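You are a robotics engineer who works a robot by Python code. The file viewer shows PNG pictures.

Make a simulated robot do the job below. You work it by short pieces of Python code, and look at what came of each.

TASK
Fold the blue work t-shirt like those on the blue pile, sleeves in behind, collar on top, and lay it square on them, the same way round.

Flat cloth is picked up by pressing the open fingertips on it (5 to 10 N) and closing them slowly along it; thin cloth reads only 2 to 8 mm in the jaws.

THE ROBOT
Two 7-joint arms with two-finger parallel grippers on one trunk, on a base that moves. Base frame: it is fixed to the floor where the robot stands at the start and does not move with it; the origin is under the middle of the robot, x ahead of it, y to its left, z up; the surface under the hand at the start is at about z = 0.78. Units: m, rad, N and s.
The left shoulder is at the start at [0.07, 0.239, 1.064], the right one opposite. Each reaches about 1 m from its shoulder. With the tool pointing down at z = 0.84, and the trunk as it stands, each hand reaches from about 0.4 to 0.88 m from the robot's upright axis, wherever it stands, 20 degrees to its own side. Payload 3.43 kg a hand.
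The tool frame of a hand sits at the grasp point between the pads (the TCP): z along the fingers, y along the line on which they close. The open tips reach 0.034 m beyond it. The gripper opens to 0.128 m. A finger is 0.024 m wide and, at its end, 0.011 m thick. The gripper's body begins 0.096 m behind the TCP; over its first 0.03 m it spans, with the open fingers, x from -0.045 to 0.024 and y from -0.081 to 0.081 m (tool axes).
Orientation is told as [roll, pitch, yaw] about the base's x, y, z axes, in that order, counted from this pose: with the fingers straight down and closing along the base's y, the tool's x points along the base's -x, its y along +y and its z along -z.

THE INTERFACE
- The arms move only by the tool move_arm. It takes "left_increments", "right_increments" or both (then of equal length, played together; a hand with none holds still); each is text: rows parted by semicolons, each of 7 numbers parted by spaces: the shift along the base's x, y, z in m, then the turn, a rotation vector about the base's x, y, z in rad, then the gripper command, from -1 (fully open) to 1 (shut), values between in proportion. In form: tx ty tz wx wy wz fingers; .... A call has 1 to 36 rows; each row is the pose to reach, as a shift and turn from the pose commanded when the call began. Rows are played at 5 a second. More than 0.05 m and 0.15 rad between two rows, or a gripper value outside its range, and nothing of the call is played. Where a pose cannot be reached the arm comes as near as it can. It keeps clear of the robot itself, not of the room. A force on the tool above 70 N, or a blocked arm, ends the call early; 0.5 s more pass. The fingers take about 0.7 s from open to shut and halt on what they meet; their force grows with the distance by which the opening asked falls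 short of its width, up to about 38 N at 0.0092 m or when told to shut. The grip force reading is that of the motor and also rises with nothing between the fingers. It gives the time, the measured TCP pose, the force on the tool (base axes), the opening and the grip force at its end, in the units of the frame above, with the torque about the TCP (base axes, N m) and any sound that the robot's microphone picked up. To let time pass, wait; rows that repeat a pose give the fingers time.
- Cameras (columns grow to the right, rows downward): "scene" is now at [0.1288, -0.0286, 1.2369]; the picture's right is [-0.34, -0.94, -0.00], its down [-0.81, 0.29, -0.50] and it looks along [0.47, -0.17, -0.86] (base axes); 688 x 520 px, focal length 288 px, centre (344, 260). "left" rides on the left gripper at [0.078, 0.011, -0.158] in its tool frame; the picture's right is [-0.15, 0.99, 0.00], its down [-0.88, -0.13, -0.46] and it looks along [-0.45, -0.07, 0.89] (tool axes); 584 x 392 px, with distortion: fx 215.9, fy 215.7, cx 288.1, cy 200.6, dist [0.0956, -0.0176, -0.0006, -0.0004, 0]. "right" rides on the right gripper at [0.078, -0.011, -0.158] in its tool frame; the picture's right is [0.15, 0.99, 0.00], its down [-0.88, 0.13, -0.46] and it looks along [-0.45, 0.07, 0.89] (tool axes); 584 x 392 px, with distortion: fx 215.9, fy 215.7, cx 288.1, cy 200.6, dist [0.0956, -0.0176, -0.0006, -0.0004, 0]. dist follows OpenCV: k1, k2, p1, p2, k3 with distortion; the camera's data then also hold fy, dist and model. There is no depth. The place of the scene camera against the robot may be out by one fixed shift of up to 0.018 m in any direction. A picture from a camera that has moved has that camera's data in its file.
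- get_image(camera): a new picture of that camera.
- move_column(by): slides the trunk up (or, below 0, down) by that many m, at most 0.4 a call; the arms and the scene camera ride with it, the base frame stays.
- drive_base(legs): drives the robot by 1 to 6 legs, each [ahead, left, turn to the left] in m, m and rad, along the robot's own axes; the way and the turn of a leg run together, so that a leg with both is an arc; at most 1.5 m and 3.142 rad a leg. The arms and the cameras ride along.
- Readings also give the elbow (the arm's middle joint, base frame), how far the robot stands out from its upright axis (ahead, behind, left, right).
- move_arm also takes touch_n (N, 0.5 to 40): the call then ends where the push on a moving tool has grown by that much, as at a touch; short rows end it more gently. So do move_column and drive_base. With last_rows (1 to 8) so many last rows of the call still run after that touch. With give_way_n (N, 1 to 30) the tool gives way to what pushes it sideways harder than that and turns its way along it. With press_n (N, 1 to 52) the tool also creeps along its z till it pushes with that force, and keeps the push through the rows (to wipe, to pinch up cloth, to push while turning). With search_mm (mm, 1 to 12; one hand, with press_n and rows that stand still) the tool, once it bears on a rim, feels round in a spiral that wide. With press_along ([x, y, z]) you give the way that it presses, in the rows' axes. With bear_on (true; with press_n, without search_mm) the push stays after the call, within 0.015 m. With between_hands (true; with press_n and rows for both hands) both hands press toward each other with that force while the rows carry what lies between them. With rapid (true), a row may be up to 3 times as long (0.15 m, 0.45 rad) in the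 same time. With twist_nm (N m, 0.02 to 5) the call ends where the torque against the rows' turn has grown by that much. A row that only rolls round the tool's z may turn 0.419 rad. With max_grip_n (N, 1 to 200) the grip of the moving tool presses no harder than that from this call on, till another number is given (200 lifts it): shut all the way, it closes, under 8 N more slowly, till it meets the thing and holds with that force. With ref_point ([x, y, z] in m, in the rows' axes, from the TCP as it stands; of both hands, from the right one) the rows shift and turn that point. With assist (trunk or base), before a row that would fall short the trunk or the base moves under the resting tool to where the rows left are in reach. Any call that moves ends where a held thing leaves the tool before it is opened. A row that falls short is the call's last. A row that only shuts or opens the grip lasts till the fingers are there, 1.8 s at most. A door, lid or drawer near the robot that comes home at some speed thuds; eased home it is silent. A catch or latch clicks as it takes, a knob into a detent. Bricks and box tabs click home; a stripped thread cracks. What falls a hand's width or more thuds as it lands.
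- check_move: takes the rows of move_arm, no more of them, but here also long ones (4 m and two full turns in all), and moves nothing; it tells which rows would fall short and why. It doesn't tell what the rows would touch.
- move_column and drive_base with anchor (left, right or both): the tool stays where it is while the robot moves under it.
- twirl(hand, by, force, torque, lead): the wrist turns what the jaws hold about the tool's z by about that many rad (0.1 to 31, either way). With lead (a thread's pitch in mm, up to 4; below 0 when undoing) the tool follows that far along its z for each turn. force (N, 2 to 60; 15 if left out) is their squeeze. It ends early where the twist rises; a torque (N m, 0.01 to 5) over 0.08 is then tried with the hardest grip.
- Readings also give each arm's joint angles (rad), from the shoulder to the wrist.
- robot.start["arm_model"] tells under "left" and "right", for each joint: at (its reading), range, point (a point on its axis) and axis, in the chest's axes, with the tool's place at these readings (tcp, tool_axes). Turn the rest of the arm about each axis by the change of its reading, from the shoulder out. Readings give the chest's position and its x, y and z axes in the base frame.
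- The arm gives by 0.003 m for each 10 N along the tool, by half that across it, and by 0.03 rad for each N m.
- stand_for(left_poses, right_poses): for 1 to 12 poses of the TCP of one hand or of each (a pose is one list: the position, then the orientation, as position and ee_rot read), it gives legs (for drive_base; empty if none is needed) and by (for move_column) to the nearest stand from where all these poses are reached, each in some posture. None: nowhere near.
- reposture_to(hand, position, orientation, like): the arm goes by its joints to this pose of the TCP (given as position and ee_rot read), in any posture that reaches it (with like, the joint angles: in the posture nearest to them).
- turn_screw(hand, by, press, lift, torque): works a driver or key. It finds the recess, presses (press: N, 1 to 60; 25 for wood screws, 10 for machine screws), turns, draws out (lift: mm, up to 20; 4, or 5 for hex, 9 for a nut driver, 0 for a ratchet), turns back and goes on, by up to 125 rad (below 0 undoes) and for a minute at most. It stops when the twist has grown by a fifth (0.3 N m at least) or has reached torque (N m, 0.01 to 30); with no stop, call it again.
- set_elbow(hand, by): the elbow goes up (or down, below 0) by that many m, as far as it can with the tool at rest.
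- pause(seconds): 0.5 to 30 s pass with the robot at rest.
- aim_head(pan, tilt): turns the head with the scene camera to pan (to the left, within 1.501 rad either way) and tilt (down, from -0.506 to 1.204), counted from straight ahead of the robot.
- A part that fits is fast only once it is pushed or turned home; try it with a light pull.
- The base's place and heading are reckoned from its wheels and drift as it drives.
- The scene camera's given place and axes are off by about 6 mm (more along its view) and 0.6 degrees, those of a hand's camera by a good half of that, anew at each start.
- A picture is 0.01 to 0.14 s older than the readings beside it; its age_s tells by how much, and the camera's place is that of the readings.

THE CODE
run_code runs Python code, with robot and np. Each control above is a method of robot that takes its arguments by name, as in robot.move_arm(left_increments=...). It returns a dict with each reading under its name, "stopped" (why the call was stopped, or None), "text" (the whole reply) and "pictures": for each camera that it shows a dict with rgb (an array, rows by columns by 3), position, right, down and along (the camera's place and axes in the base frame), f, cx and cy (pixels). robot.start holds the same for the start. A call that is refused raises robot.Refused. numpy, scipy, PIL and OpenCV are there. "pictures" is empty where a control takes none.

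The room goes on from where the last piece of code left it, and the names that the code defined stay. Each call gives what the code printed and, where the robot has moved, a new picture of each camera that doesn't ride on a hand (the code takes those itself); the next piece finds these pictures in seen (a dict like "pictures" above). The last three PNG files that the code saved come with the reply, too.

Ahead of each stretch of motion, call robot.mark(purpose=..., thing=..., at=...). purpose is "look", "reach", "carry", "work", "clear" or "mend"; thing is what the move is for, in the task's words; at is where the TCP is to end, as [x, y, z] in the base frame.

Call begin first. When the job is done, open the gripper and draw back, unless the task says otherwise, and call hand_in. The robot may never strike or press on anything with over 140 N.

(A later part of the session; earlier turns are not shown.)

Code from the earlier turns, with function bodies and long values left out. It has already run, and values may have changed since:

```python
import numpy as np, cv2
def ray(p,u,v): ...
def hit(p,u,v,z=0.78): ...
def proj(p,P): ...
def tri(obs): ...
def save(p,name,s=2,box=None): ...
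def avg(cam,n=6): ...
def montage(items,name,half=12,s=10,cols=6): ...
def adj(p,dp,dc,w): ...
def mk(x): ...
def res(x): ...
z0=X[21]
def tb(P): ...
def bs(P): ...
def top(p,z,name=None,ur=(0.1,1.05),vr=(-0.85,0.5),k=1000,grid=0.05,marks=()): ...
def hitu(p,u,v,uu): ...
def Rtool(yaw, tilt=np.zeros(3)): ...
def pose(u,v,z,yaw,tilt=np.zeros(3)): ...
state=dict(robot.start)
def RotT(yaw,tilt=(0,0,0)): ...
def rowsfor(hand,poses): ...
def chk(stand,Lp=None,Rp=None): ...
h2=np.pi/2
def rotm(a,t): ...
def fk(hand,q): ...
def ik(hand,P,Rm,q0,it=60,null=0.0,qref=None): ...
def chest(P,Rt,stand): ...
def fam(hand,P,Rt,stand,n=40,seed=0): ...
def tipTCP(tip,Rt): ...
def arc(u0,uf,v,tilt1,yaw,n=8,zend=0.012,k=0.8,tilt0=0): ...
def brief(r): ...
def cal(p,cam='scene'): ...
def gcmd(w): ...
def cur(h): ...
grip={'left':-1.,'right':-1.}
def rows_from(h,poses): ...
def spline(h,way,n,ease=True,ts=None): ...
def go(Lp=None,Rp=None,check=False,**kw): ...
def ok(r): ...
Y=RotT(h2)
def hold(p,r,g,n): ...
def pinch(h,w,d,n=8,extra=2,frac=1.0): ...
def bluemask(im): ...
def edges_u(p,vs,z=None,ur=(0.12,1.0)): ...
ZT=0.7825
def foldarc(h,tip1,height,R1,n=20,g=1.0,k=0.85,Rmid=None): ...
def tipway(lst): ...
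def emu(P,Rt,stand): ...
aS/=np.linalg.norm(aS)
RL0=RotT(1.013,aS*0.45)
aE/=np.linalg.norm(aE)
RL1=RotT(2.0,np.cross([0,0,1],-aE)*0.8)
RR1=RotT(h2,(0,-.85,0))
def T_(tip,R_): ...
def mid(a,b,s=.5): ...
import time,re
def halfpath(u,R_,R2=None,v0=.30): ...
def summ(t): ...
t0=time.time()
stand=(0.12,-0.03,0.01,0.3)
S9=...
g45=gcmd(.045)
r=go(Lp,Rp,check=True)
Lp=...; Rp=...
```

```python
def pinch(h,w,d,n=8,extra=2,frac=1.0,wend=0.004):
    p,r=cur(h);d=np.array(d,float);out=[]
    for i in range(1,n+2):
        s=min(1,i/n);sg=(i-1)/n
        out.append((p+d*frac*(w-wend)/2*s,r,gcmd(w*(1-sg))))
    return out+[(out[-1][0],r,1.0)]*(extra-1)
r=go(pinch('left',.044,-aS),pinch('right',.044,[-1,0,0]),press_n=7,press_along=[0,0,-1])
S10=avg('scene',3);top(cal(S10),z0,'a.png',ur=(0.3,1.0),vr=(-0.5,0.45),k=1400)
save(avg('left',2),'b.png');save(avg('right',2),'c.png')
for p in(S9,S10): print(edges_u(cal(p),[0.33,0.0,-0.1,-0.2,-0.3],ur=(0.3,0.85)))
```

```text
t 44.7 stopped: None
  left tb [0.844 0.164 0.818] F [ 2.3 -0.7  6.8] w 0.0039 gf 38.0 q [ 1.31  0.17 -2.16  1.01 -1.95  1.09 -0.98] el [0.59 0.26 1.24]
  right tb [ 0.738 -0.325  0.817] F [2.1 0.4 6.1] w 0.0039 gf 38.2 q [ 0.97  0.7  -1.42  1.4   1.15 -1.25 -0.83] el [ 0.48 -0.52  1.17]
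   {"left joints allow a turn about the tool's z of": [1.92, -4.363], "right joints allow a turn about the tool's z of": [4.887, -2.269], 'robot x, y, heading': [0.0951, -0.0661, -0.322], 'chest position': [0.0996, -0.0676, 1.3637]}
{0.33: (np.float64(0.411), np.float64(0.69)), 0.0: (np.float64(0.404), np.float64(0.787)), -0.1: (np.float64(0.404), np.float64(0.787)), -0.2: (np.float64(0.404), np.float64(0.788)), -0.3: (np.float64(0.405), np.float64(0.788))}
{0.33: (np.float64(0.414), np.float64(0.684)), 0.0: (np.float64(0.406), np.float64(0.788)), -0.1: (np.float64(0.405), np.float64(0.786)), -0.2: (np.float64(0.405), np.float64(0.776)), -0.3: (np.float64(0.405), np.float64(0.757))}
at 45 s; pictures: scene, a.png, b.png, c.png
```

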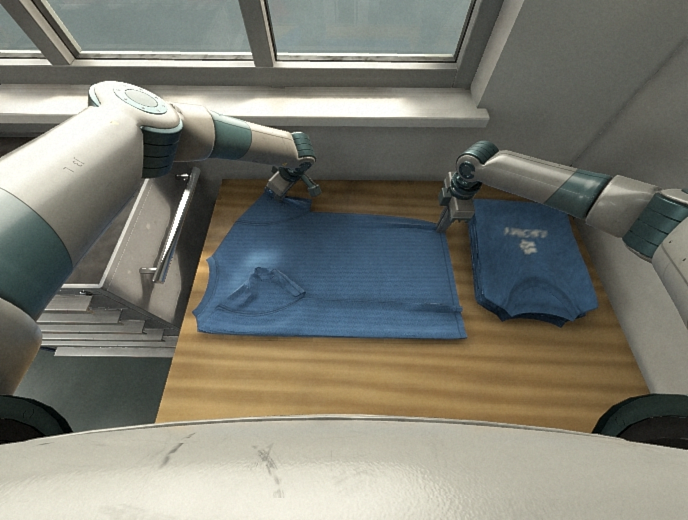

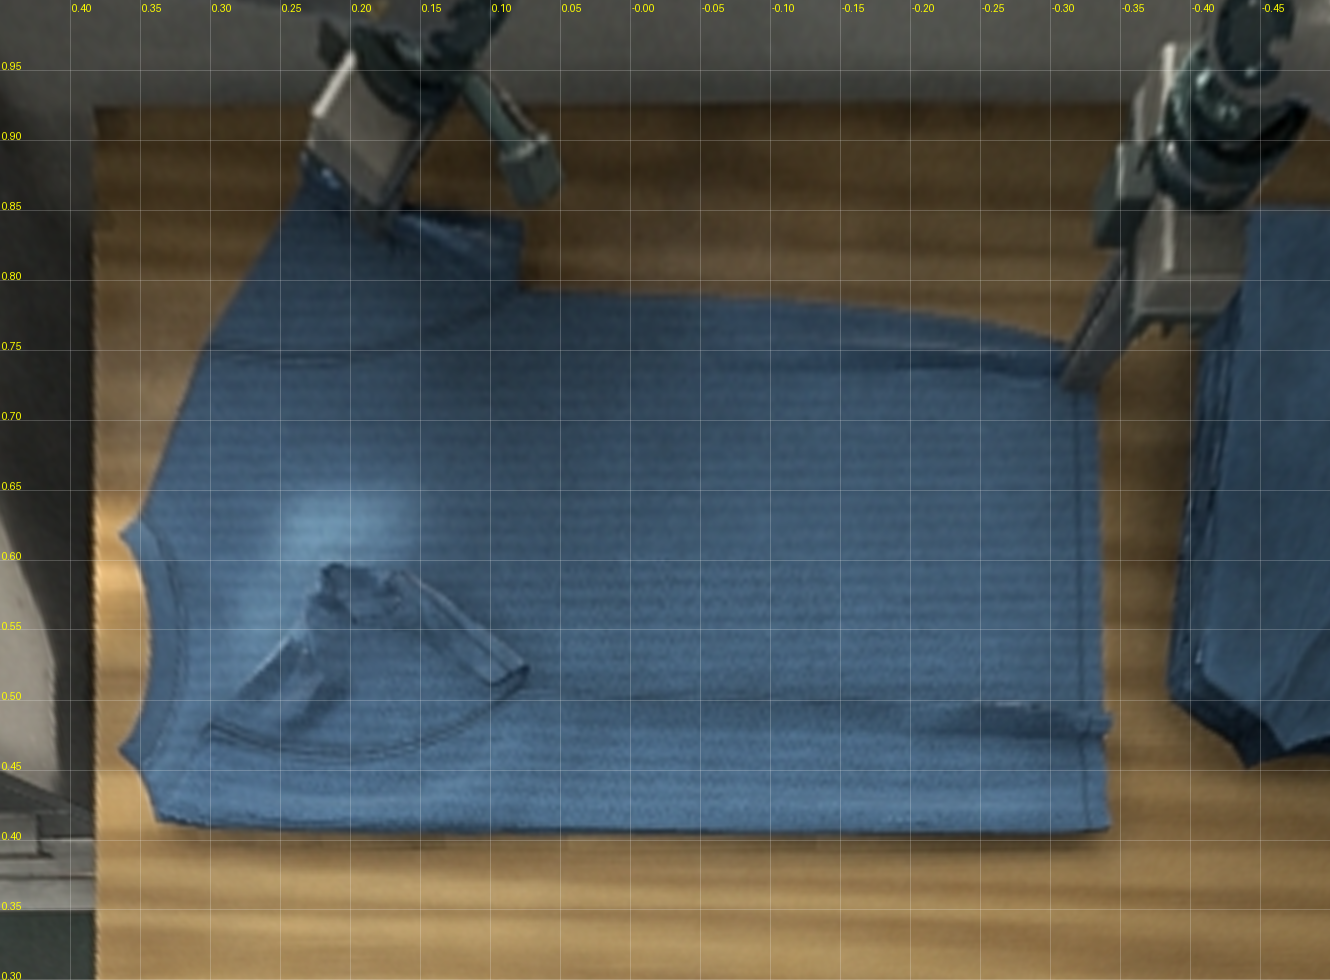

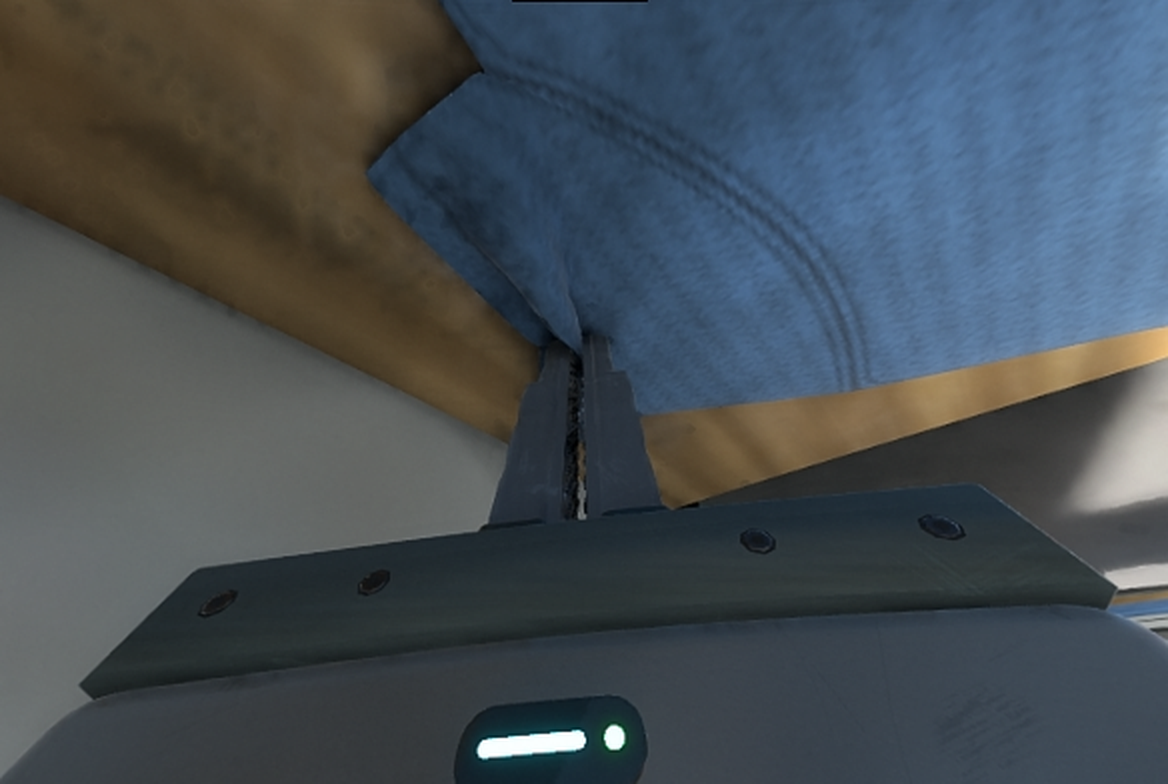

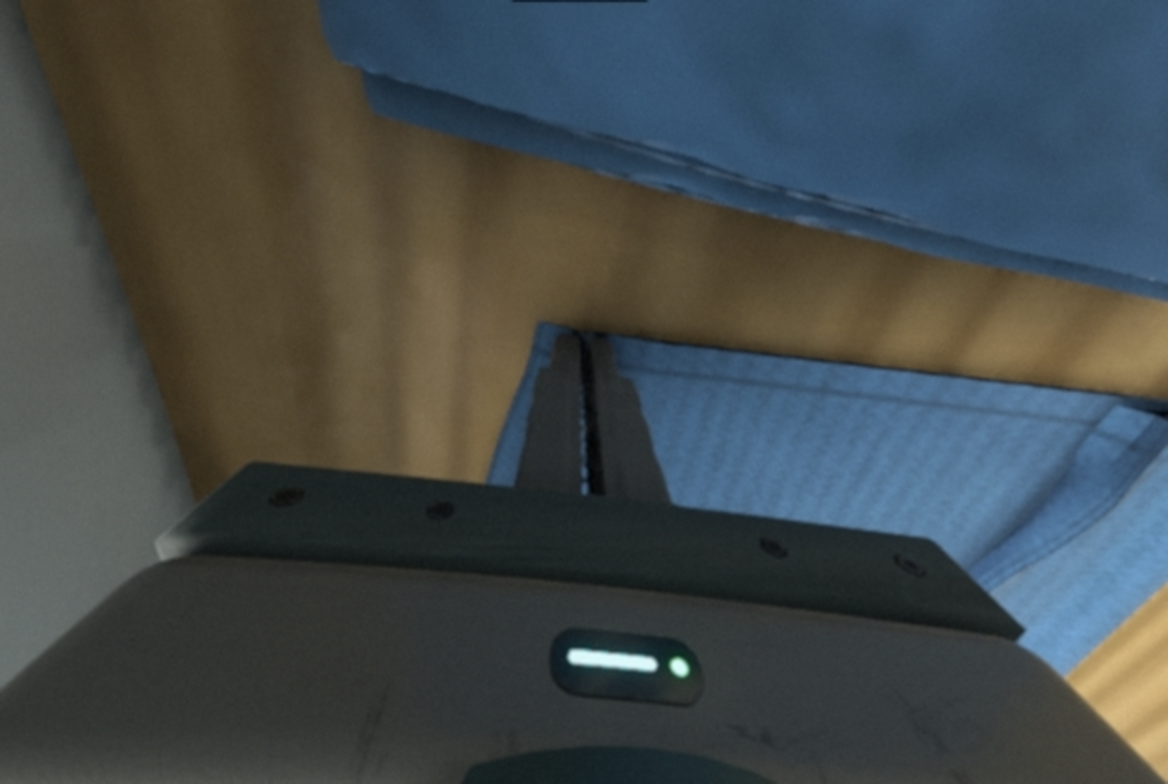

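```python
Lp=foldarc('left',(.530,.177,ZT+.032),.15,RL1)
Rp=foldarc('right',(.638,-.325,ZT+.02),.055,RR1,k=1)
robot.mark(purpose="work",thing="blue work t-shirt: fold the far side and sleeve in",at=list(bs(Lp[-1][0])))
r=go(Lp,Rp,check=True)
if ok(r):
    go(Lp,Rp)
    S11=avg('scene',3);top(cal(S11),z0,'a.png',ur=(0.3,1.0),vr=(-0.5,0.45),k=1400)
    L11=avg('left',2);R11=avg('right',2);save(L11,'b.png');save(R11,'c.png')
    print(edges_u(cal(S11),[0.33,0.28,0.0,-0.1,-0.2,-0.25],ur=(0.3,0.85)))
```

```text
check: every row is in reach
t 50.3 stopped: None
  left tb [0.509 0.165 0.835] F [0.9 1.2 0.6] w 0.0039 gf 38.2 q [ 1.06  0.34 -2.33  2.15 -2.86  1.95  1.04] el [0.53 0.34 1.14]
  right tb [ 0.612 -0.325  0.821] F [ 0.4 -0.2 -1.7] w 0.0039 gf 37.9 q [ 0.46  0.98 -1.42  2.04 -0.3  -1.07  0.08] el [ 0.31 -0.6   1.13]
   {"left joints allow a turn about the tool's z of": [4.189, -1.92], "right joints allow a turn about the tool's z of": [4.887, -3.665], 'robot x, y, heading': [0.0951, -0.0661, -0.322], 'chest position': [0.0985, -0.0673, 1.3642]}
{0.33: (np.float64(0.414), np.float64(0.652)), 0.28: (np.float64(0.409), np.float64(0.661)), 0.0: (np.float64(0.405), np.float64(0.671)), -0.1: (np.float64(0.405), np.float64(0.675)), -0.2: (np.float64(0.405), np.float64(0.678)), -0.25: (np.float64(0.405), np.float64(0.678))}
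at 50 s; pictures: scene, a.png, b.png, c.png
```

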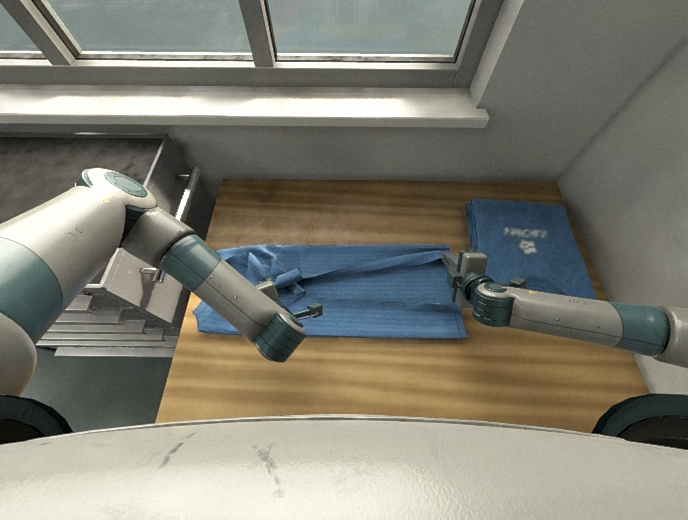

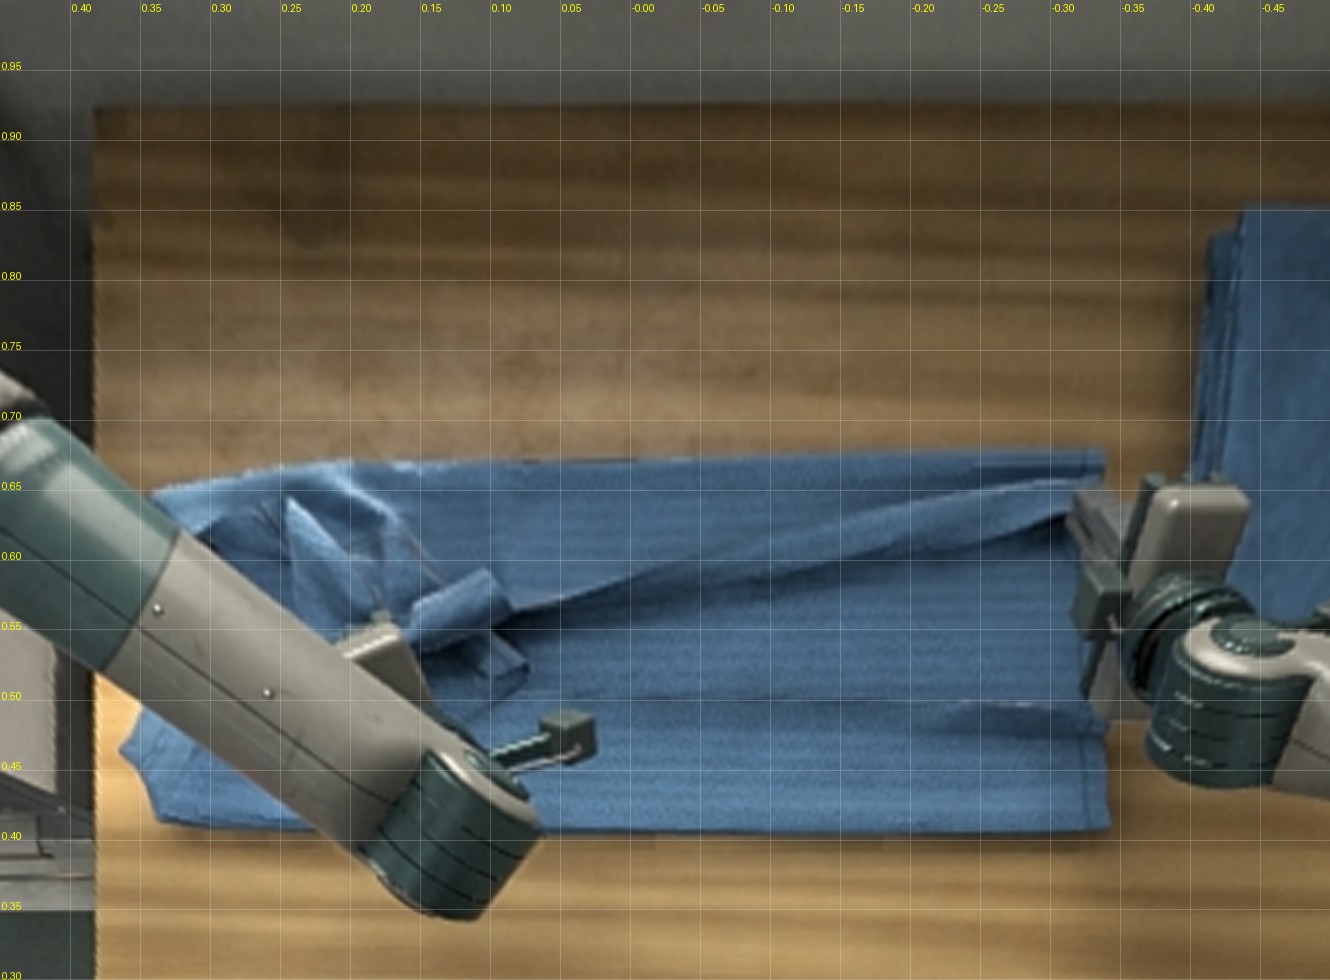

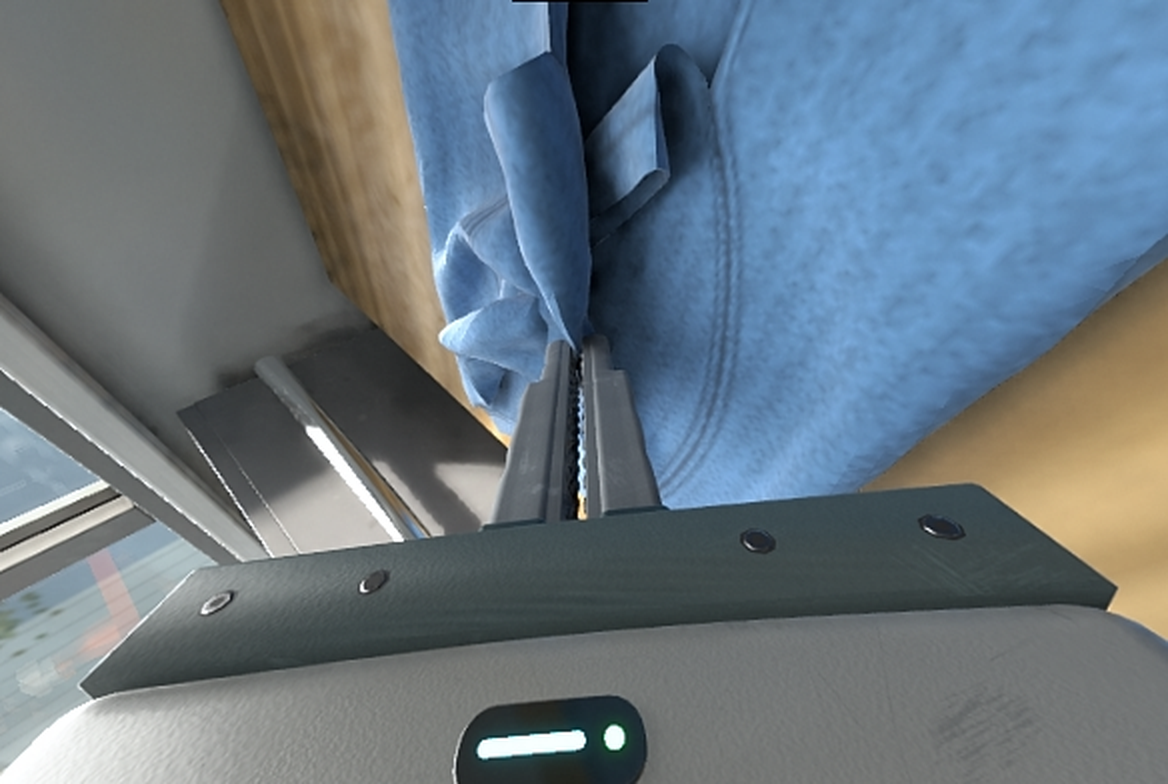

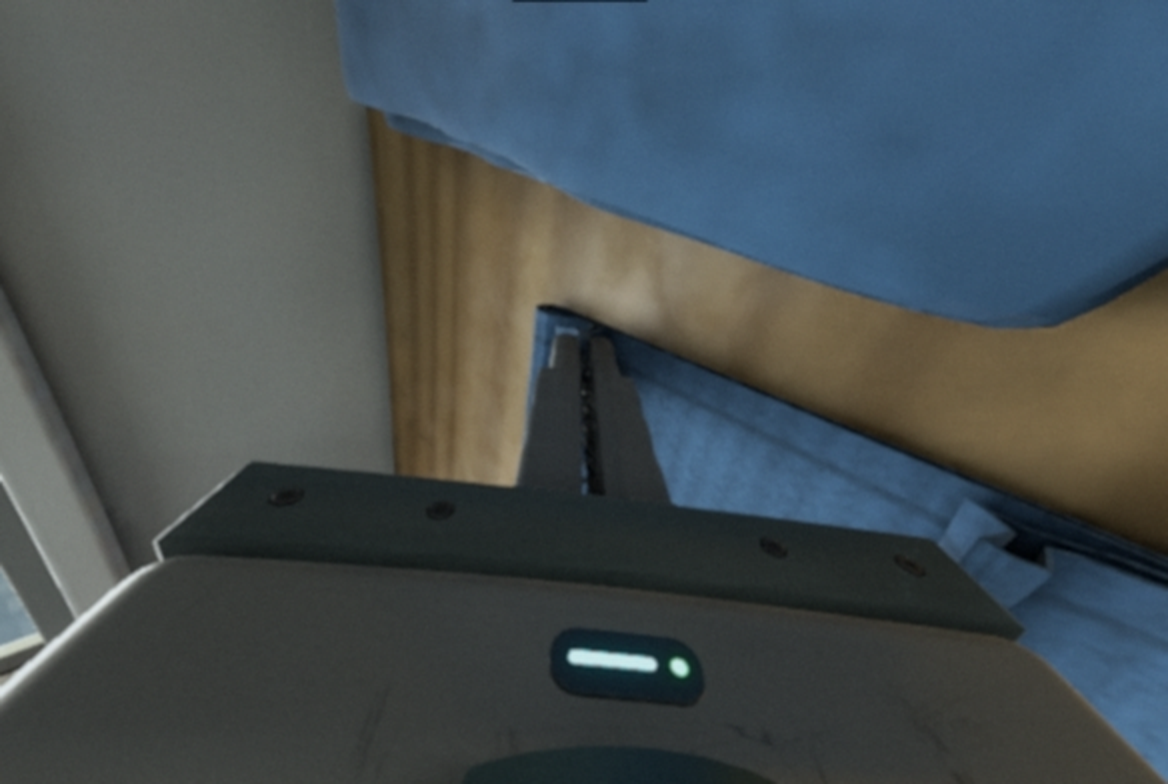

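```python
print(state['time_s'],cur('left')[0],cur('right')[0],grip)
S11=avg('scene',8);L11=avg('left',4)
save(S11,'a.png',8,(180,225,340,345))
save(L11,'b.png',5,(170,0,400,260))
top(cal(L11,'left'),0.79,'c.png',ur=(0.38,0.75),vr=(-0.05,0.4),k=2400)
```

```text
50.3 [0.509 0.165 0.835] [ 0.612 -0.325  0.821] {'left': 1.0, 'right': 1.0}
at 50 s; pictures: a.png, b.png, c.png
```

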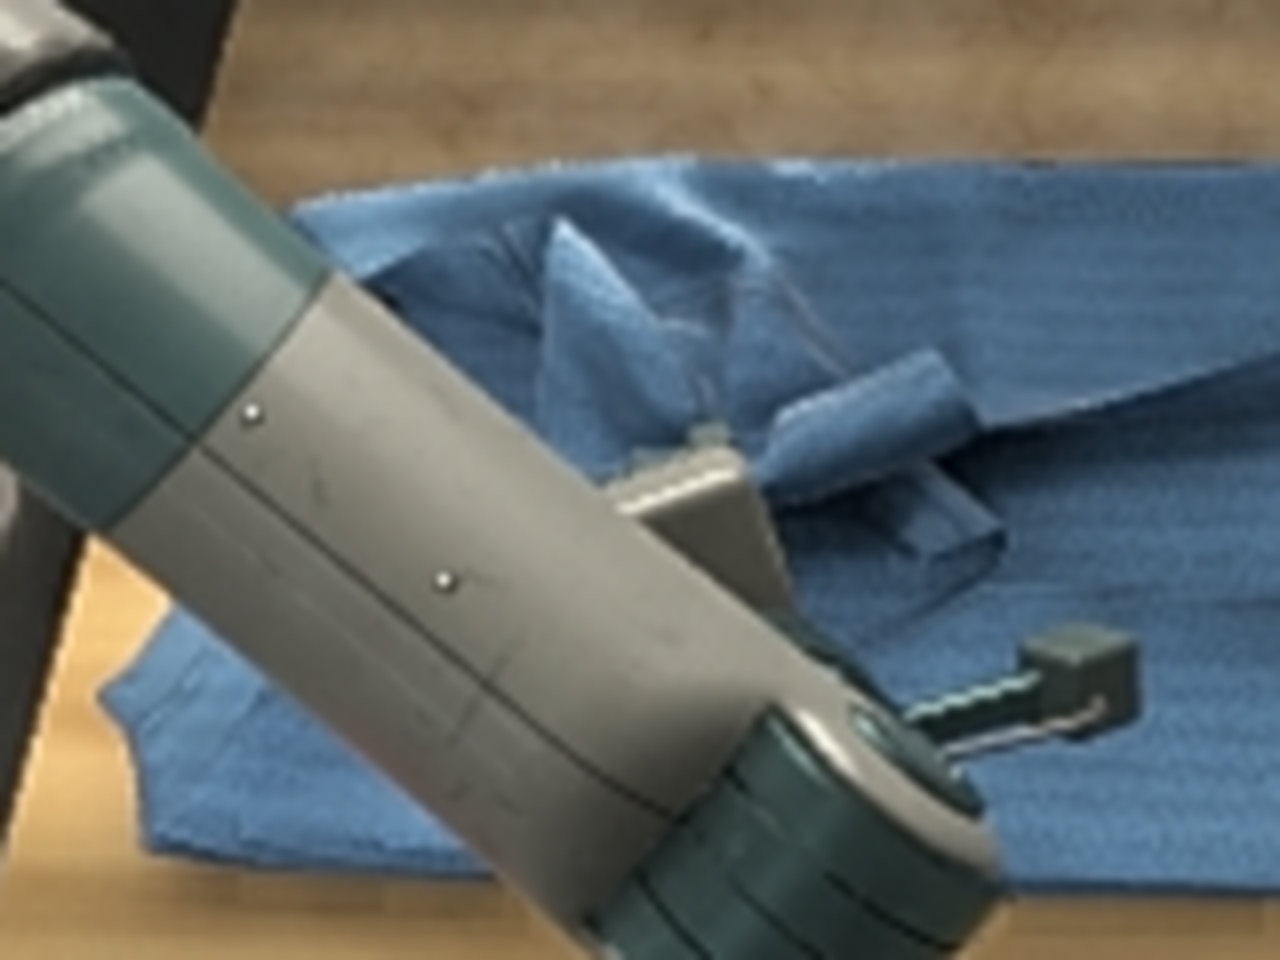

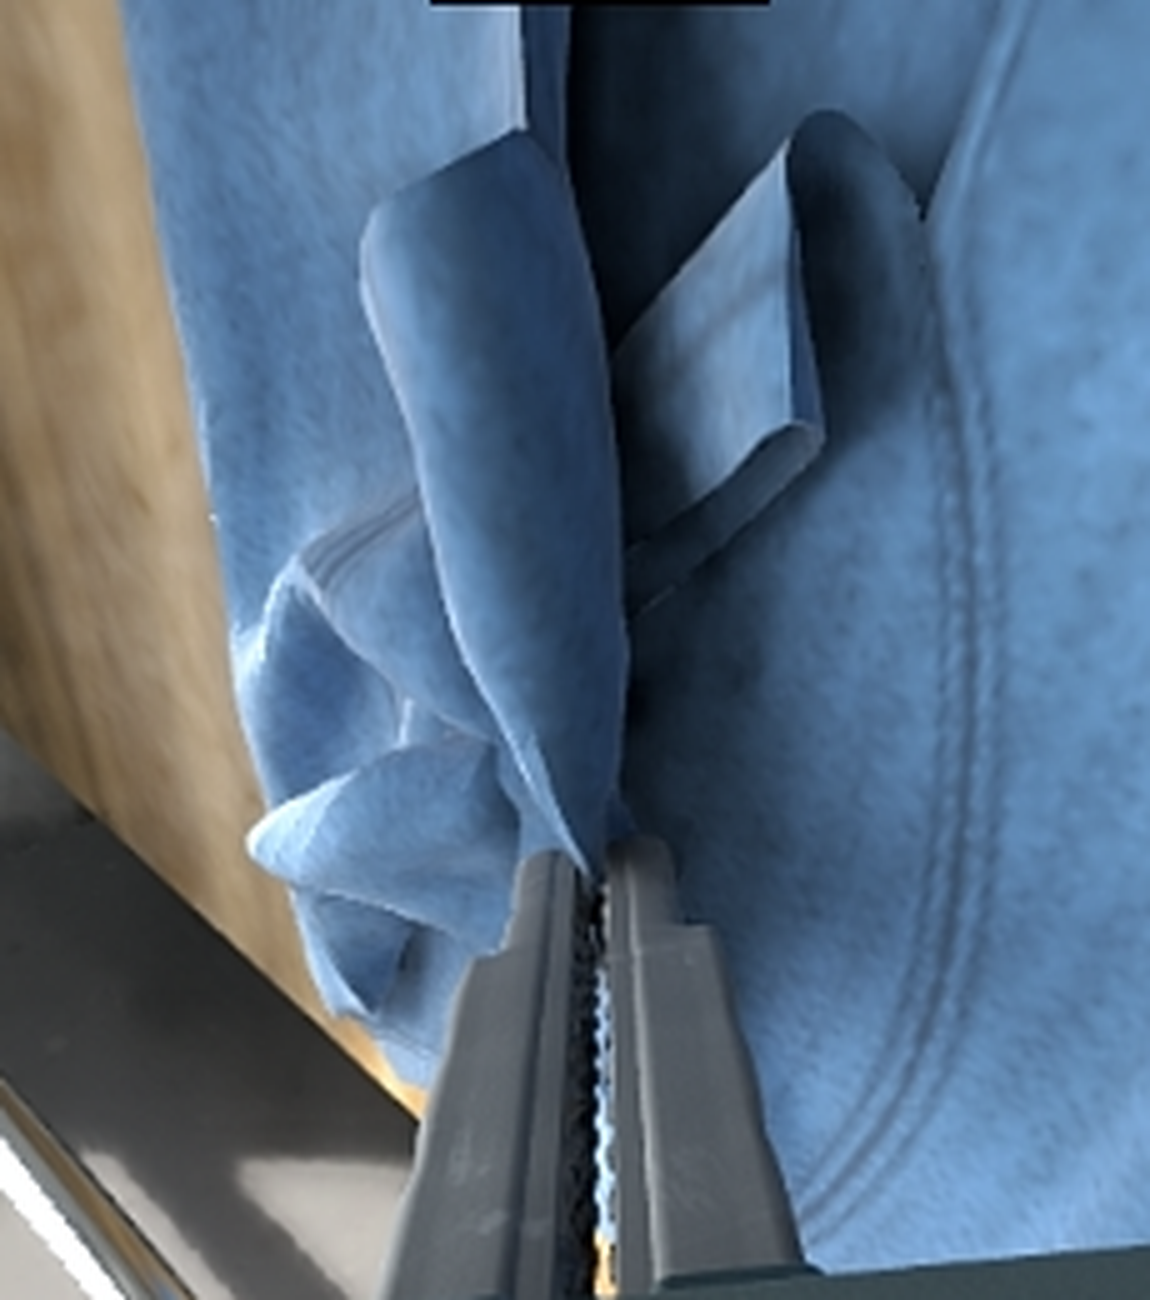

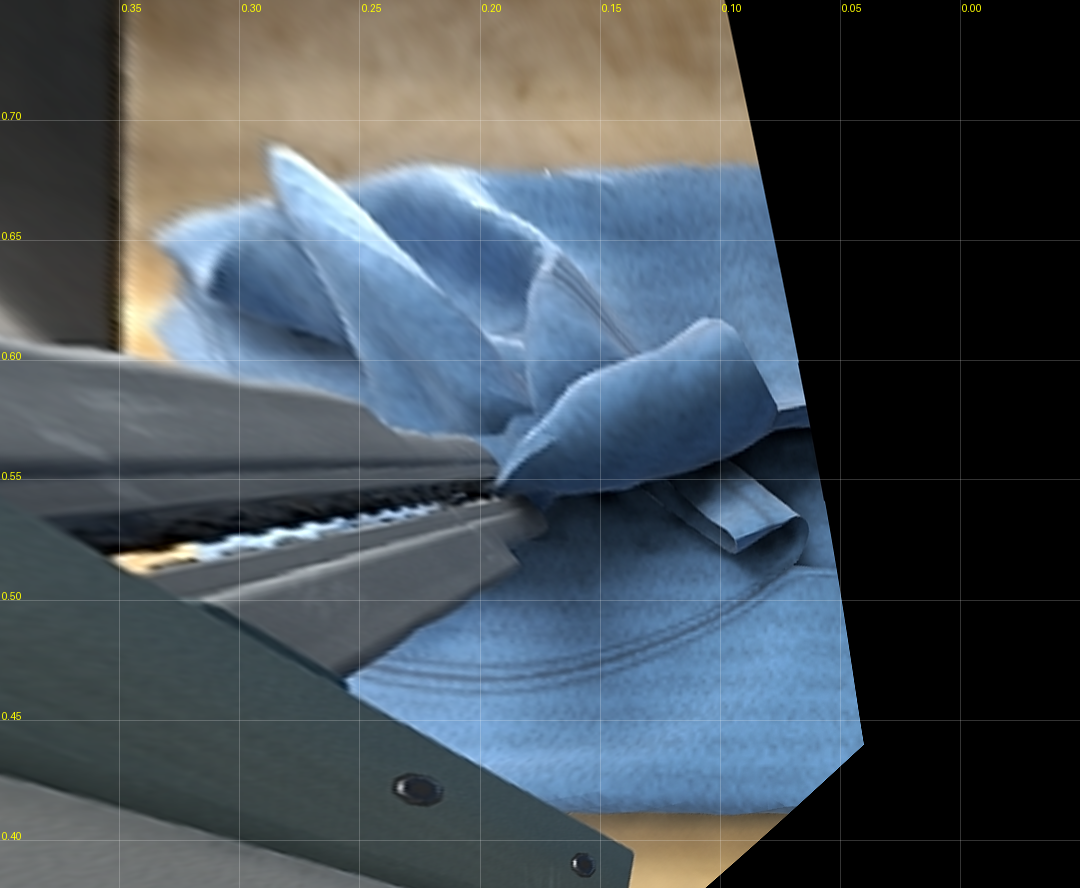

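```python
RLa=RotT(1.95,np.cross([0,0,1],-aE)*0.6);RLb=RotT(1.8,np.cross([0,0,1],-aE)*0.3);RLc=RotT(1.6)
Lp=spline('left',tipway([((.530,.177,ZT+.034),RLa,gcmd(.03)),((.50,.162,ZT+.026),RLb,gcmd(.035)),((.465,.145,ZT+.028),mid(RLb,RLc),gcmd(.04)),((.49,.14,ZT+.10),RLc,gcmd(.05))]),15,ts=[.22,.45,.68,1],ease=False)
Rp=spline('right',tipway([((.638,-.325,ZT+.022),RotT(h2,(0,-.7,0)),gcmd(.03)),((.605,-.325,ZT+.015),RotT(h2,(0,-.4,0)),gcmd(.03)),((.555,-.322,ZT+.013),RotT(h2,(0,-.15,0)),gcmd(.03)),((.54,-.29,ZT+.08),RotT(h2),gcmd(.045))]),15,ts=[.22,.45,.72,1],ease=False)
robot.mark(purpose="clear",thing="blue work t-shirt: far side",at=list(bs(Lp[-1][0])))
r=go(Lp,Rp,check=True)
if ok(r):
    go(Lp,Rp)
    S12=avg('scene',4);top(cal(S12),z0,'a.png',ur=(0.3,0.8),vr=(-0.45,0.42),k=1600)
    L12=avg('left',3);R12=avg('right',2);save(L12,'b.png',4,(60,0,420,290));top(cal(L12,'left'),0.79,'c.png',ur=(0.38,0.75),vr=(-0.05,0.4),k=2400)
```

```text
check: every row is in reach
t 53.9 stopped: None
  left tb [0.491 0.14  0.917] F [0.1 0.4 0. ] w 0.0507 gf 0.0 q [ 1.44  0.62 -2.16  2.31 -2.12  1.17  0.28] el [0.53 0.44 1.3 ]
  right tb [ 0.541 -0.29   0.897] F [-0.  -0.2 -0.9] w 0.0452 gf 0.0 q [ 0.9   0.95 -1.44  2.17  1.01 -1.45 -0.32] el [ 0.41 -0.6   1.2 ]
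   {"left joints allow a turn about the tool's z of": [3.491, -3.316], "right joints allow a turn about the tool's z of": [3.84, -2.793], 'robot x, y, heading': [0.0951, -0.0661, -0.322], 'chest position': [0.0994, -0.0671, 1.3632]}
at 54 s; pictures: scene, a.png, b.png, c.png
```

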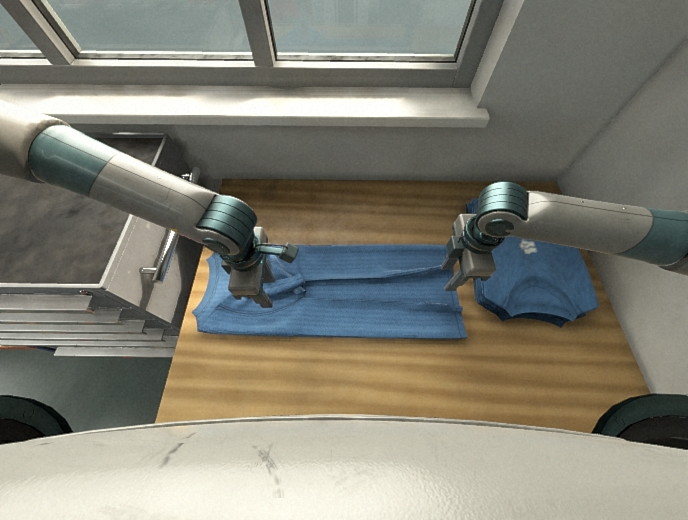

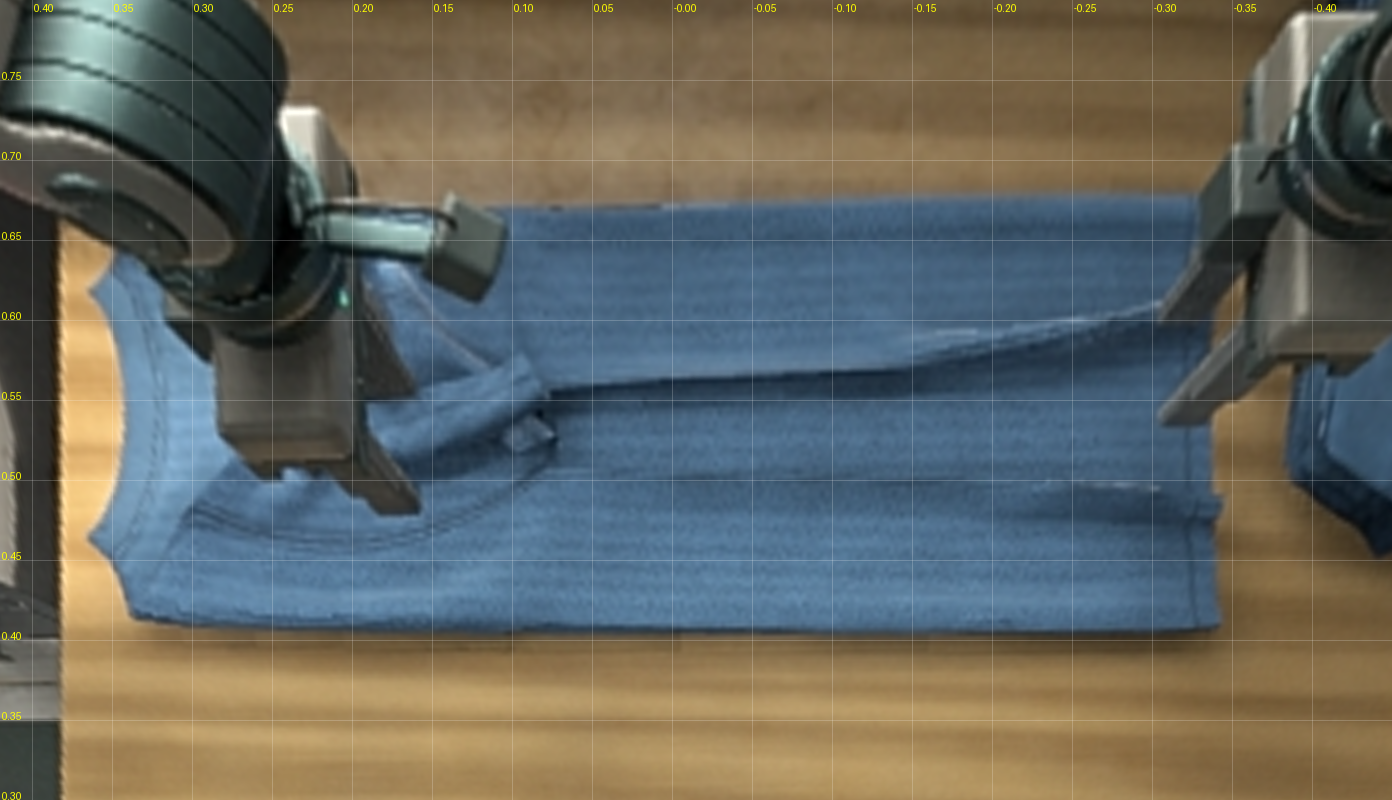

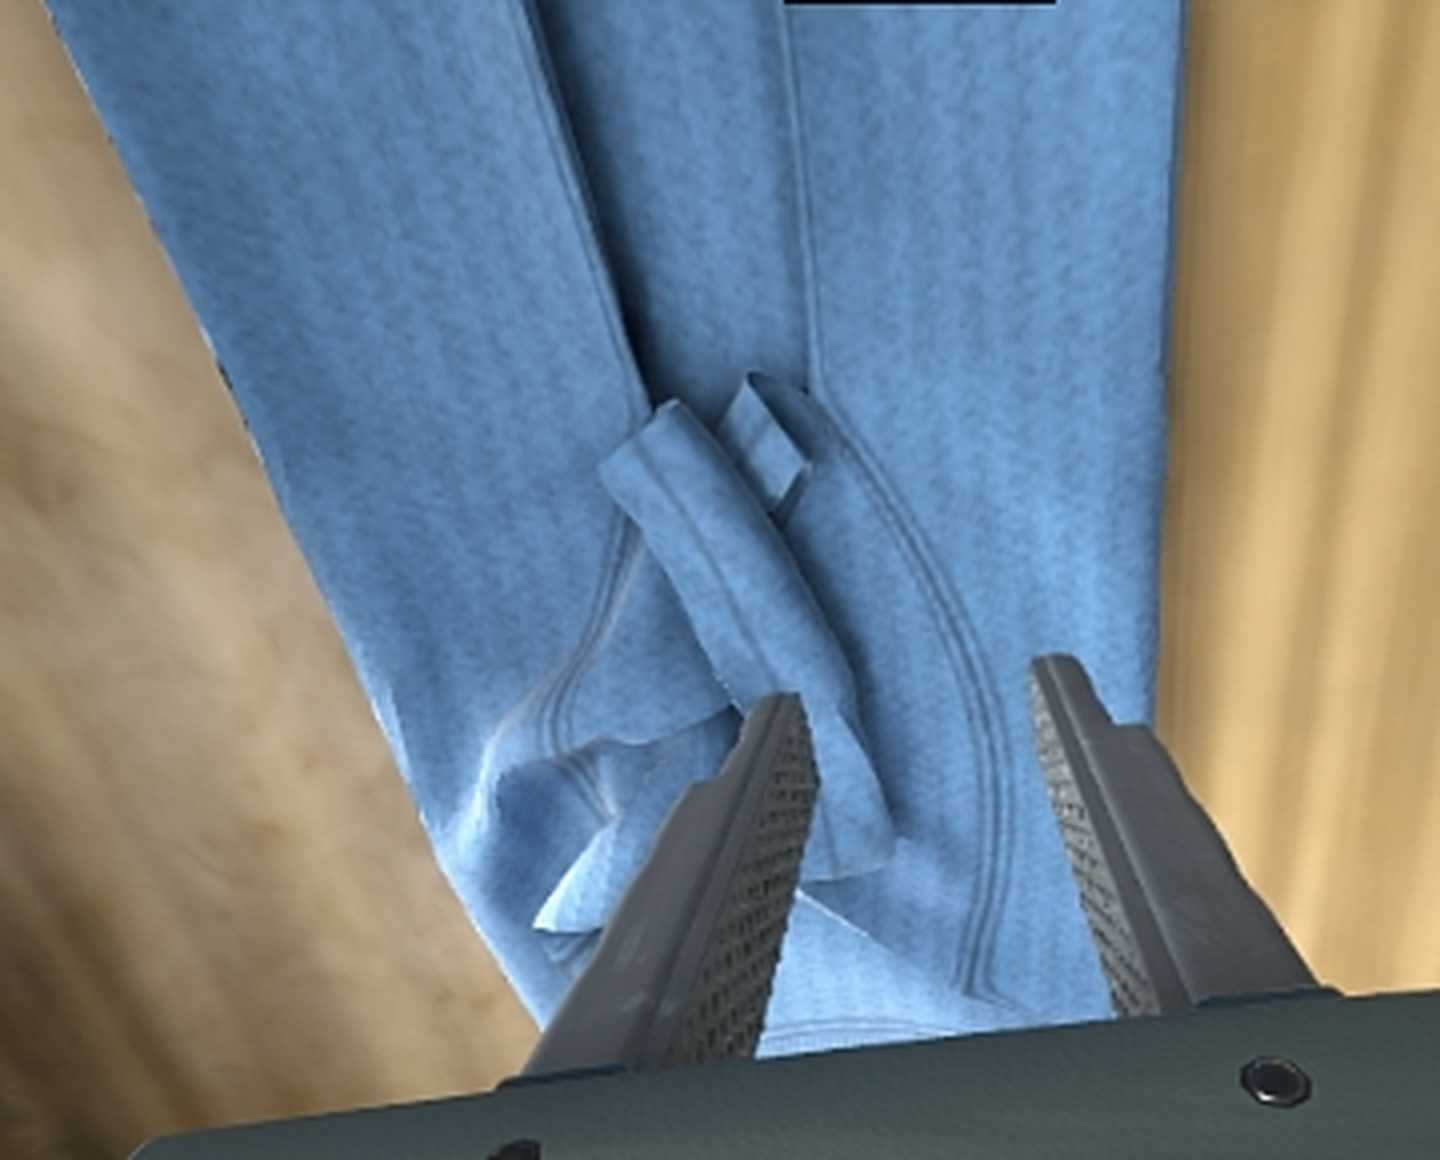

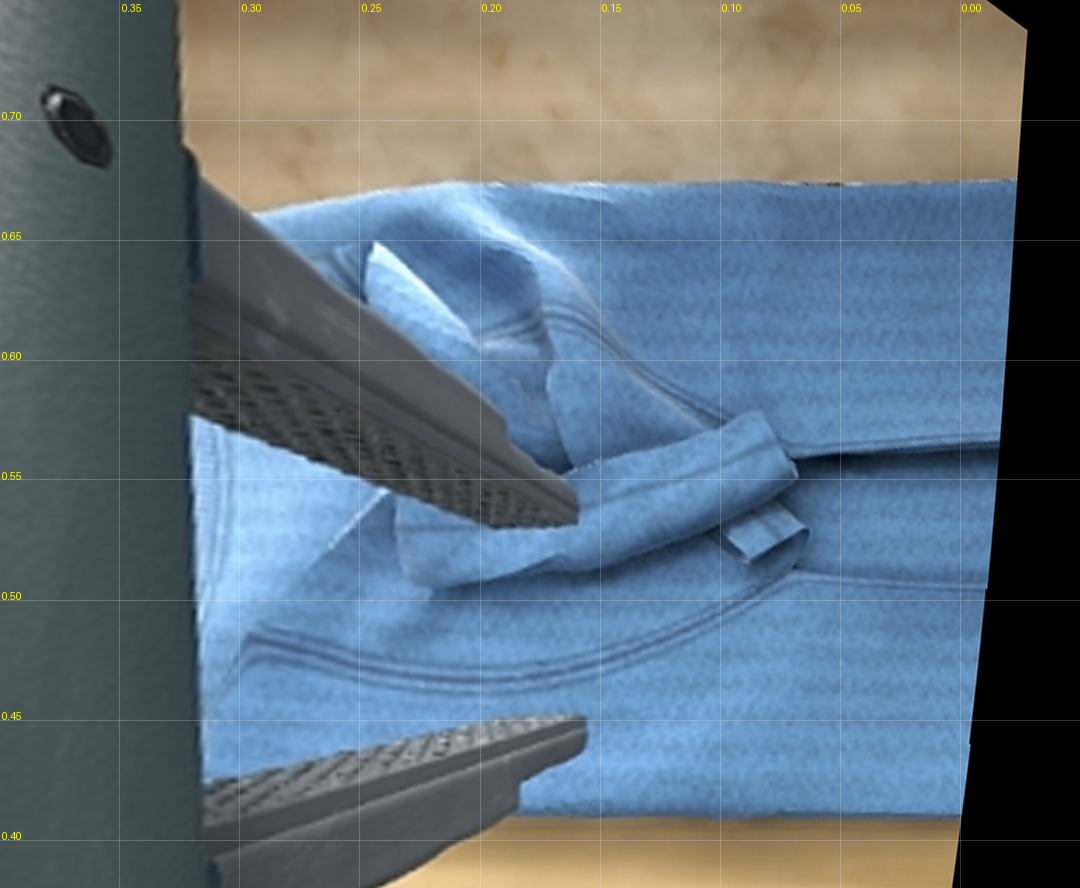

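```python
cS11,cL11,cL12,cS12=cal(S11),cal(L11,'left'),cal(L12,'left'),cal(S12)
for n,o in dict(apex=[(cS11,180+560/8,225+217/8),(cL11,170+248/5,848/5),(cL12,60+535/4,930/4)],
 apex2=[(cL11,170+248/5,848/5),(cL12,60+535/4,930/4)],
 nearcuff=[(cL11,170+820/5,425/5),(cL12,60+810/4,465/4)],nearcuff2=[(cL11,170+785/5,150/5),(cL12,60+748/4,380/4)],
 pit=[(cL11,170+923/5,218/5),(cL12,60+818/4,395/4)],
 ridge=[(cL11,170+300/5,565/5),(cL12,60+505/4,735/4)]).items():
    P,e=tri(o);print(n,tb(P),e)
save(S12,'a.png',8,(185,230,345,345))
p=cS12
for n,(us,vs),(ul,vl) in [('cuffA',(0.578,0.093),(60+597/4,465/4)),('cuffB',(0.553,0.077),(60+677/4,402/4))]:
    uv=proj(p,bs([us,vs,z0]));P,e=tri([(p,*uv),(cL12,ul,vl)]);print(n,tb(P),e)
```

```text
apex [0.628 0.226 0.822] [array([ 1.2, -1.5]), array([1.5, 1.1]), array([2.3, 0.8])]
apex2 [0.629 0.224 0.823] [array([-0.2, -0.4]), array([0.4, 0.2])]
nearcuff [0.514 0.088 0.801] [array([-0.1, -0.4]), array([0.2, 0.2])]
nearcuff2 [0.528 0.065 0.801] [array([-0.1, -0.6]), array([0.1, 0.3])]
pit [0.511 0.069 0.797] [array([0.1, 3.7]), array([-0.8, -1.3])]
ridge [0.63  0.16  0.799] [array([0.4, 1.1]), array([-0.7, -0.6])]
cuffA [0.57  0.085 0.808] [array([ 1.4, -1.2]), array([4. , 3.2])]
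cuffB [0.546 0.071 0.804] [array([ 1.1, -0.8]), array([2.5, 2.7])]
at 54 s; pictures: a.png
```

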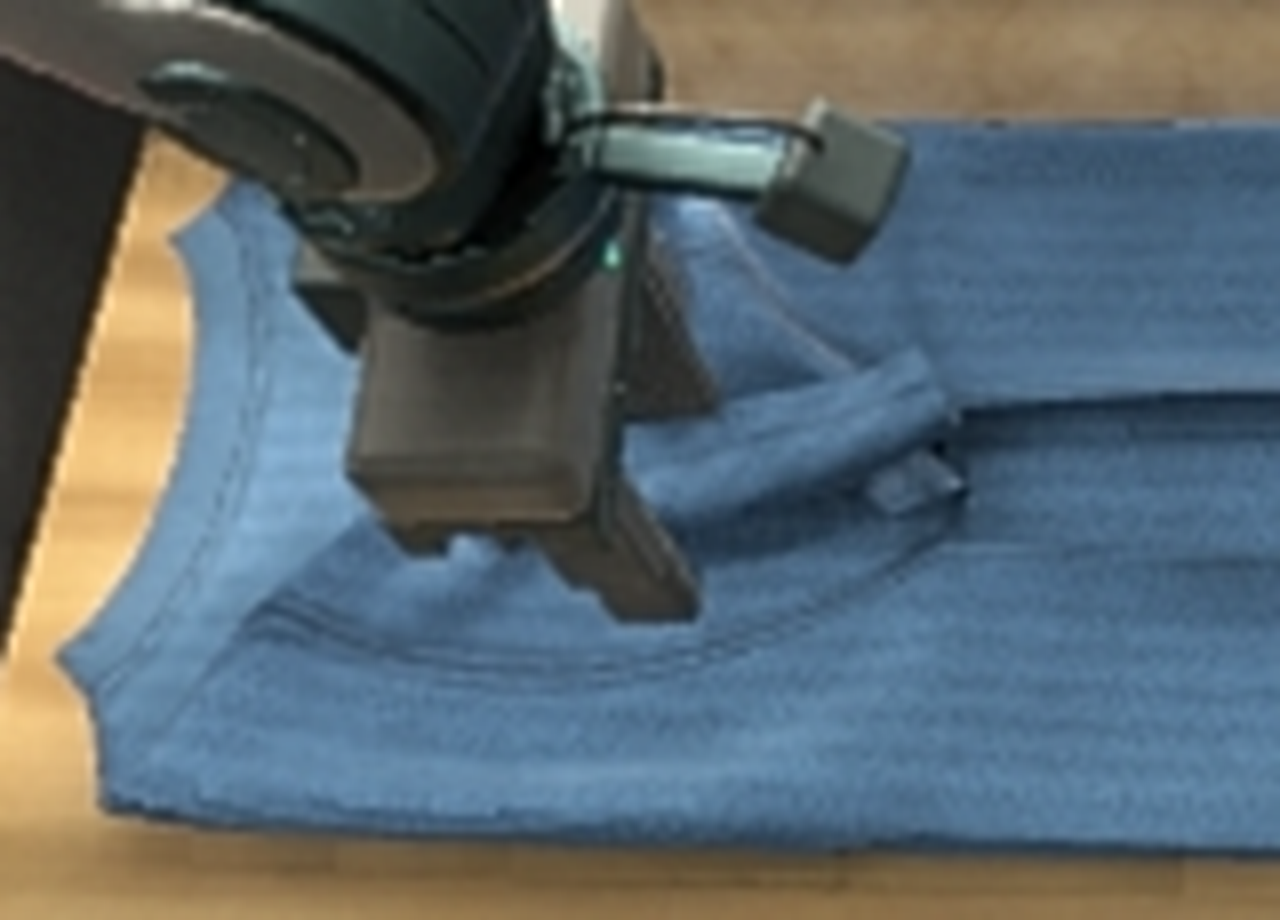

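```python
g4=gcmd(.045)
Lp=spline('left',tipway([((.59,.21,ZT+.075),Y,g4),((.618,.226,ZT+.055),Y,g4),((.618,.226,ZT+.024),Y,g4)]),10)
robot.mark(purpose="mend",thing="blue work t-shirt: pleat in the far sleeve",at=list(bs(Lp[-1][0])))
r=go(Lp,check=True)
if ok(r):
    go(Lp)
    L13=avg('left',3);save(L13,'a.png',4,(120,40,460,280))
    S13=avg('scene',4);save(S13,'b.png',8,(185,215,345,345))
```

```text
check: every row is in reach
t 56.5 stopped: None
  left tb [0.617 0.226 0.839] F [0.6 0.4 0.3] w 0.0449 gf 0.1 q [ 1.38  0.72 -2.15  1.84 -1.96  0.95 -0.29] el [0.51 0.48 1.28]
  right tb [ 0.541 -0.29   0.897] F [-0.   0.1 -0.7] w 0.0452 gf 0.0 q [ 0.9   0.95 -1.44  2.18  1.01 -1.44 -0.32] el [ 0.41 -0.6   1.2 ]
   {"left joints allow a turn about the tool's z of": [2.793, -3.491], 'robot x, y, heading': [0.0951, -0.0661, -0.322], 'chest position': [0.0998, -0.0667, 1.3632]}
at 57 s; pictures: scene, a.png, b.png
```

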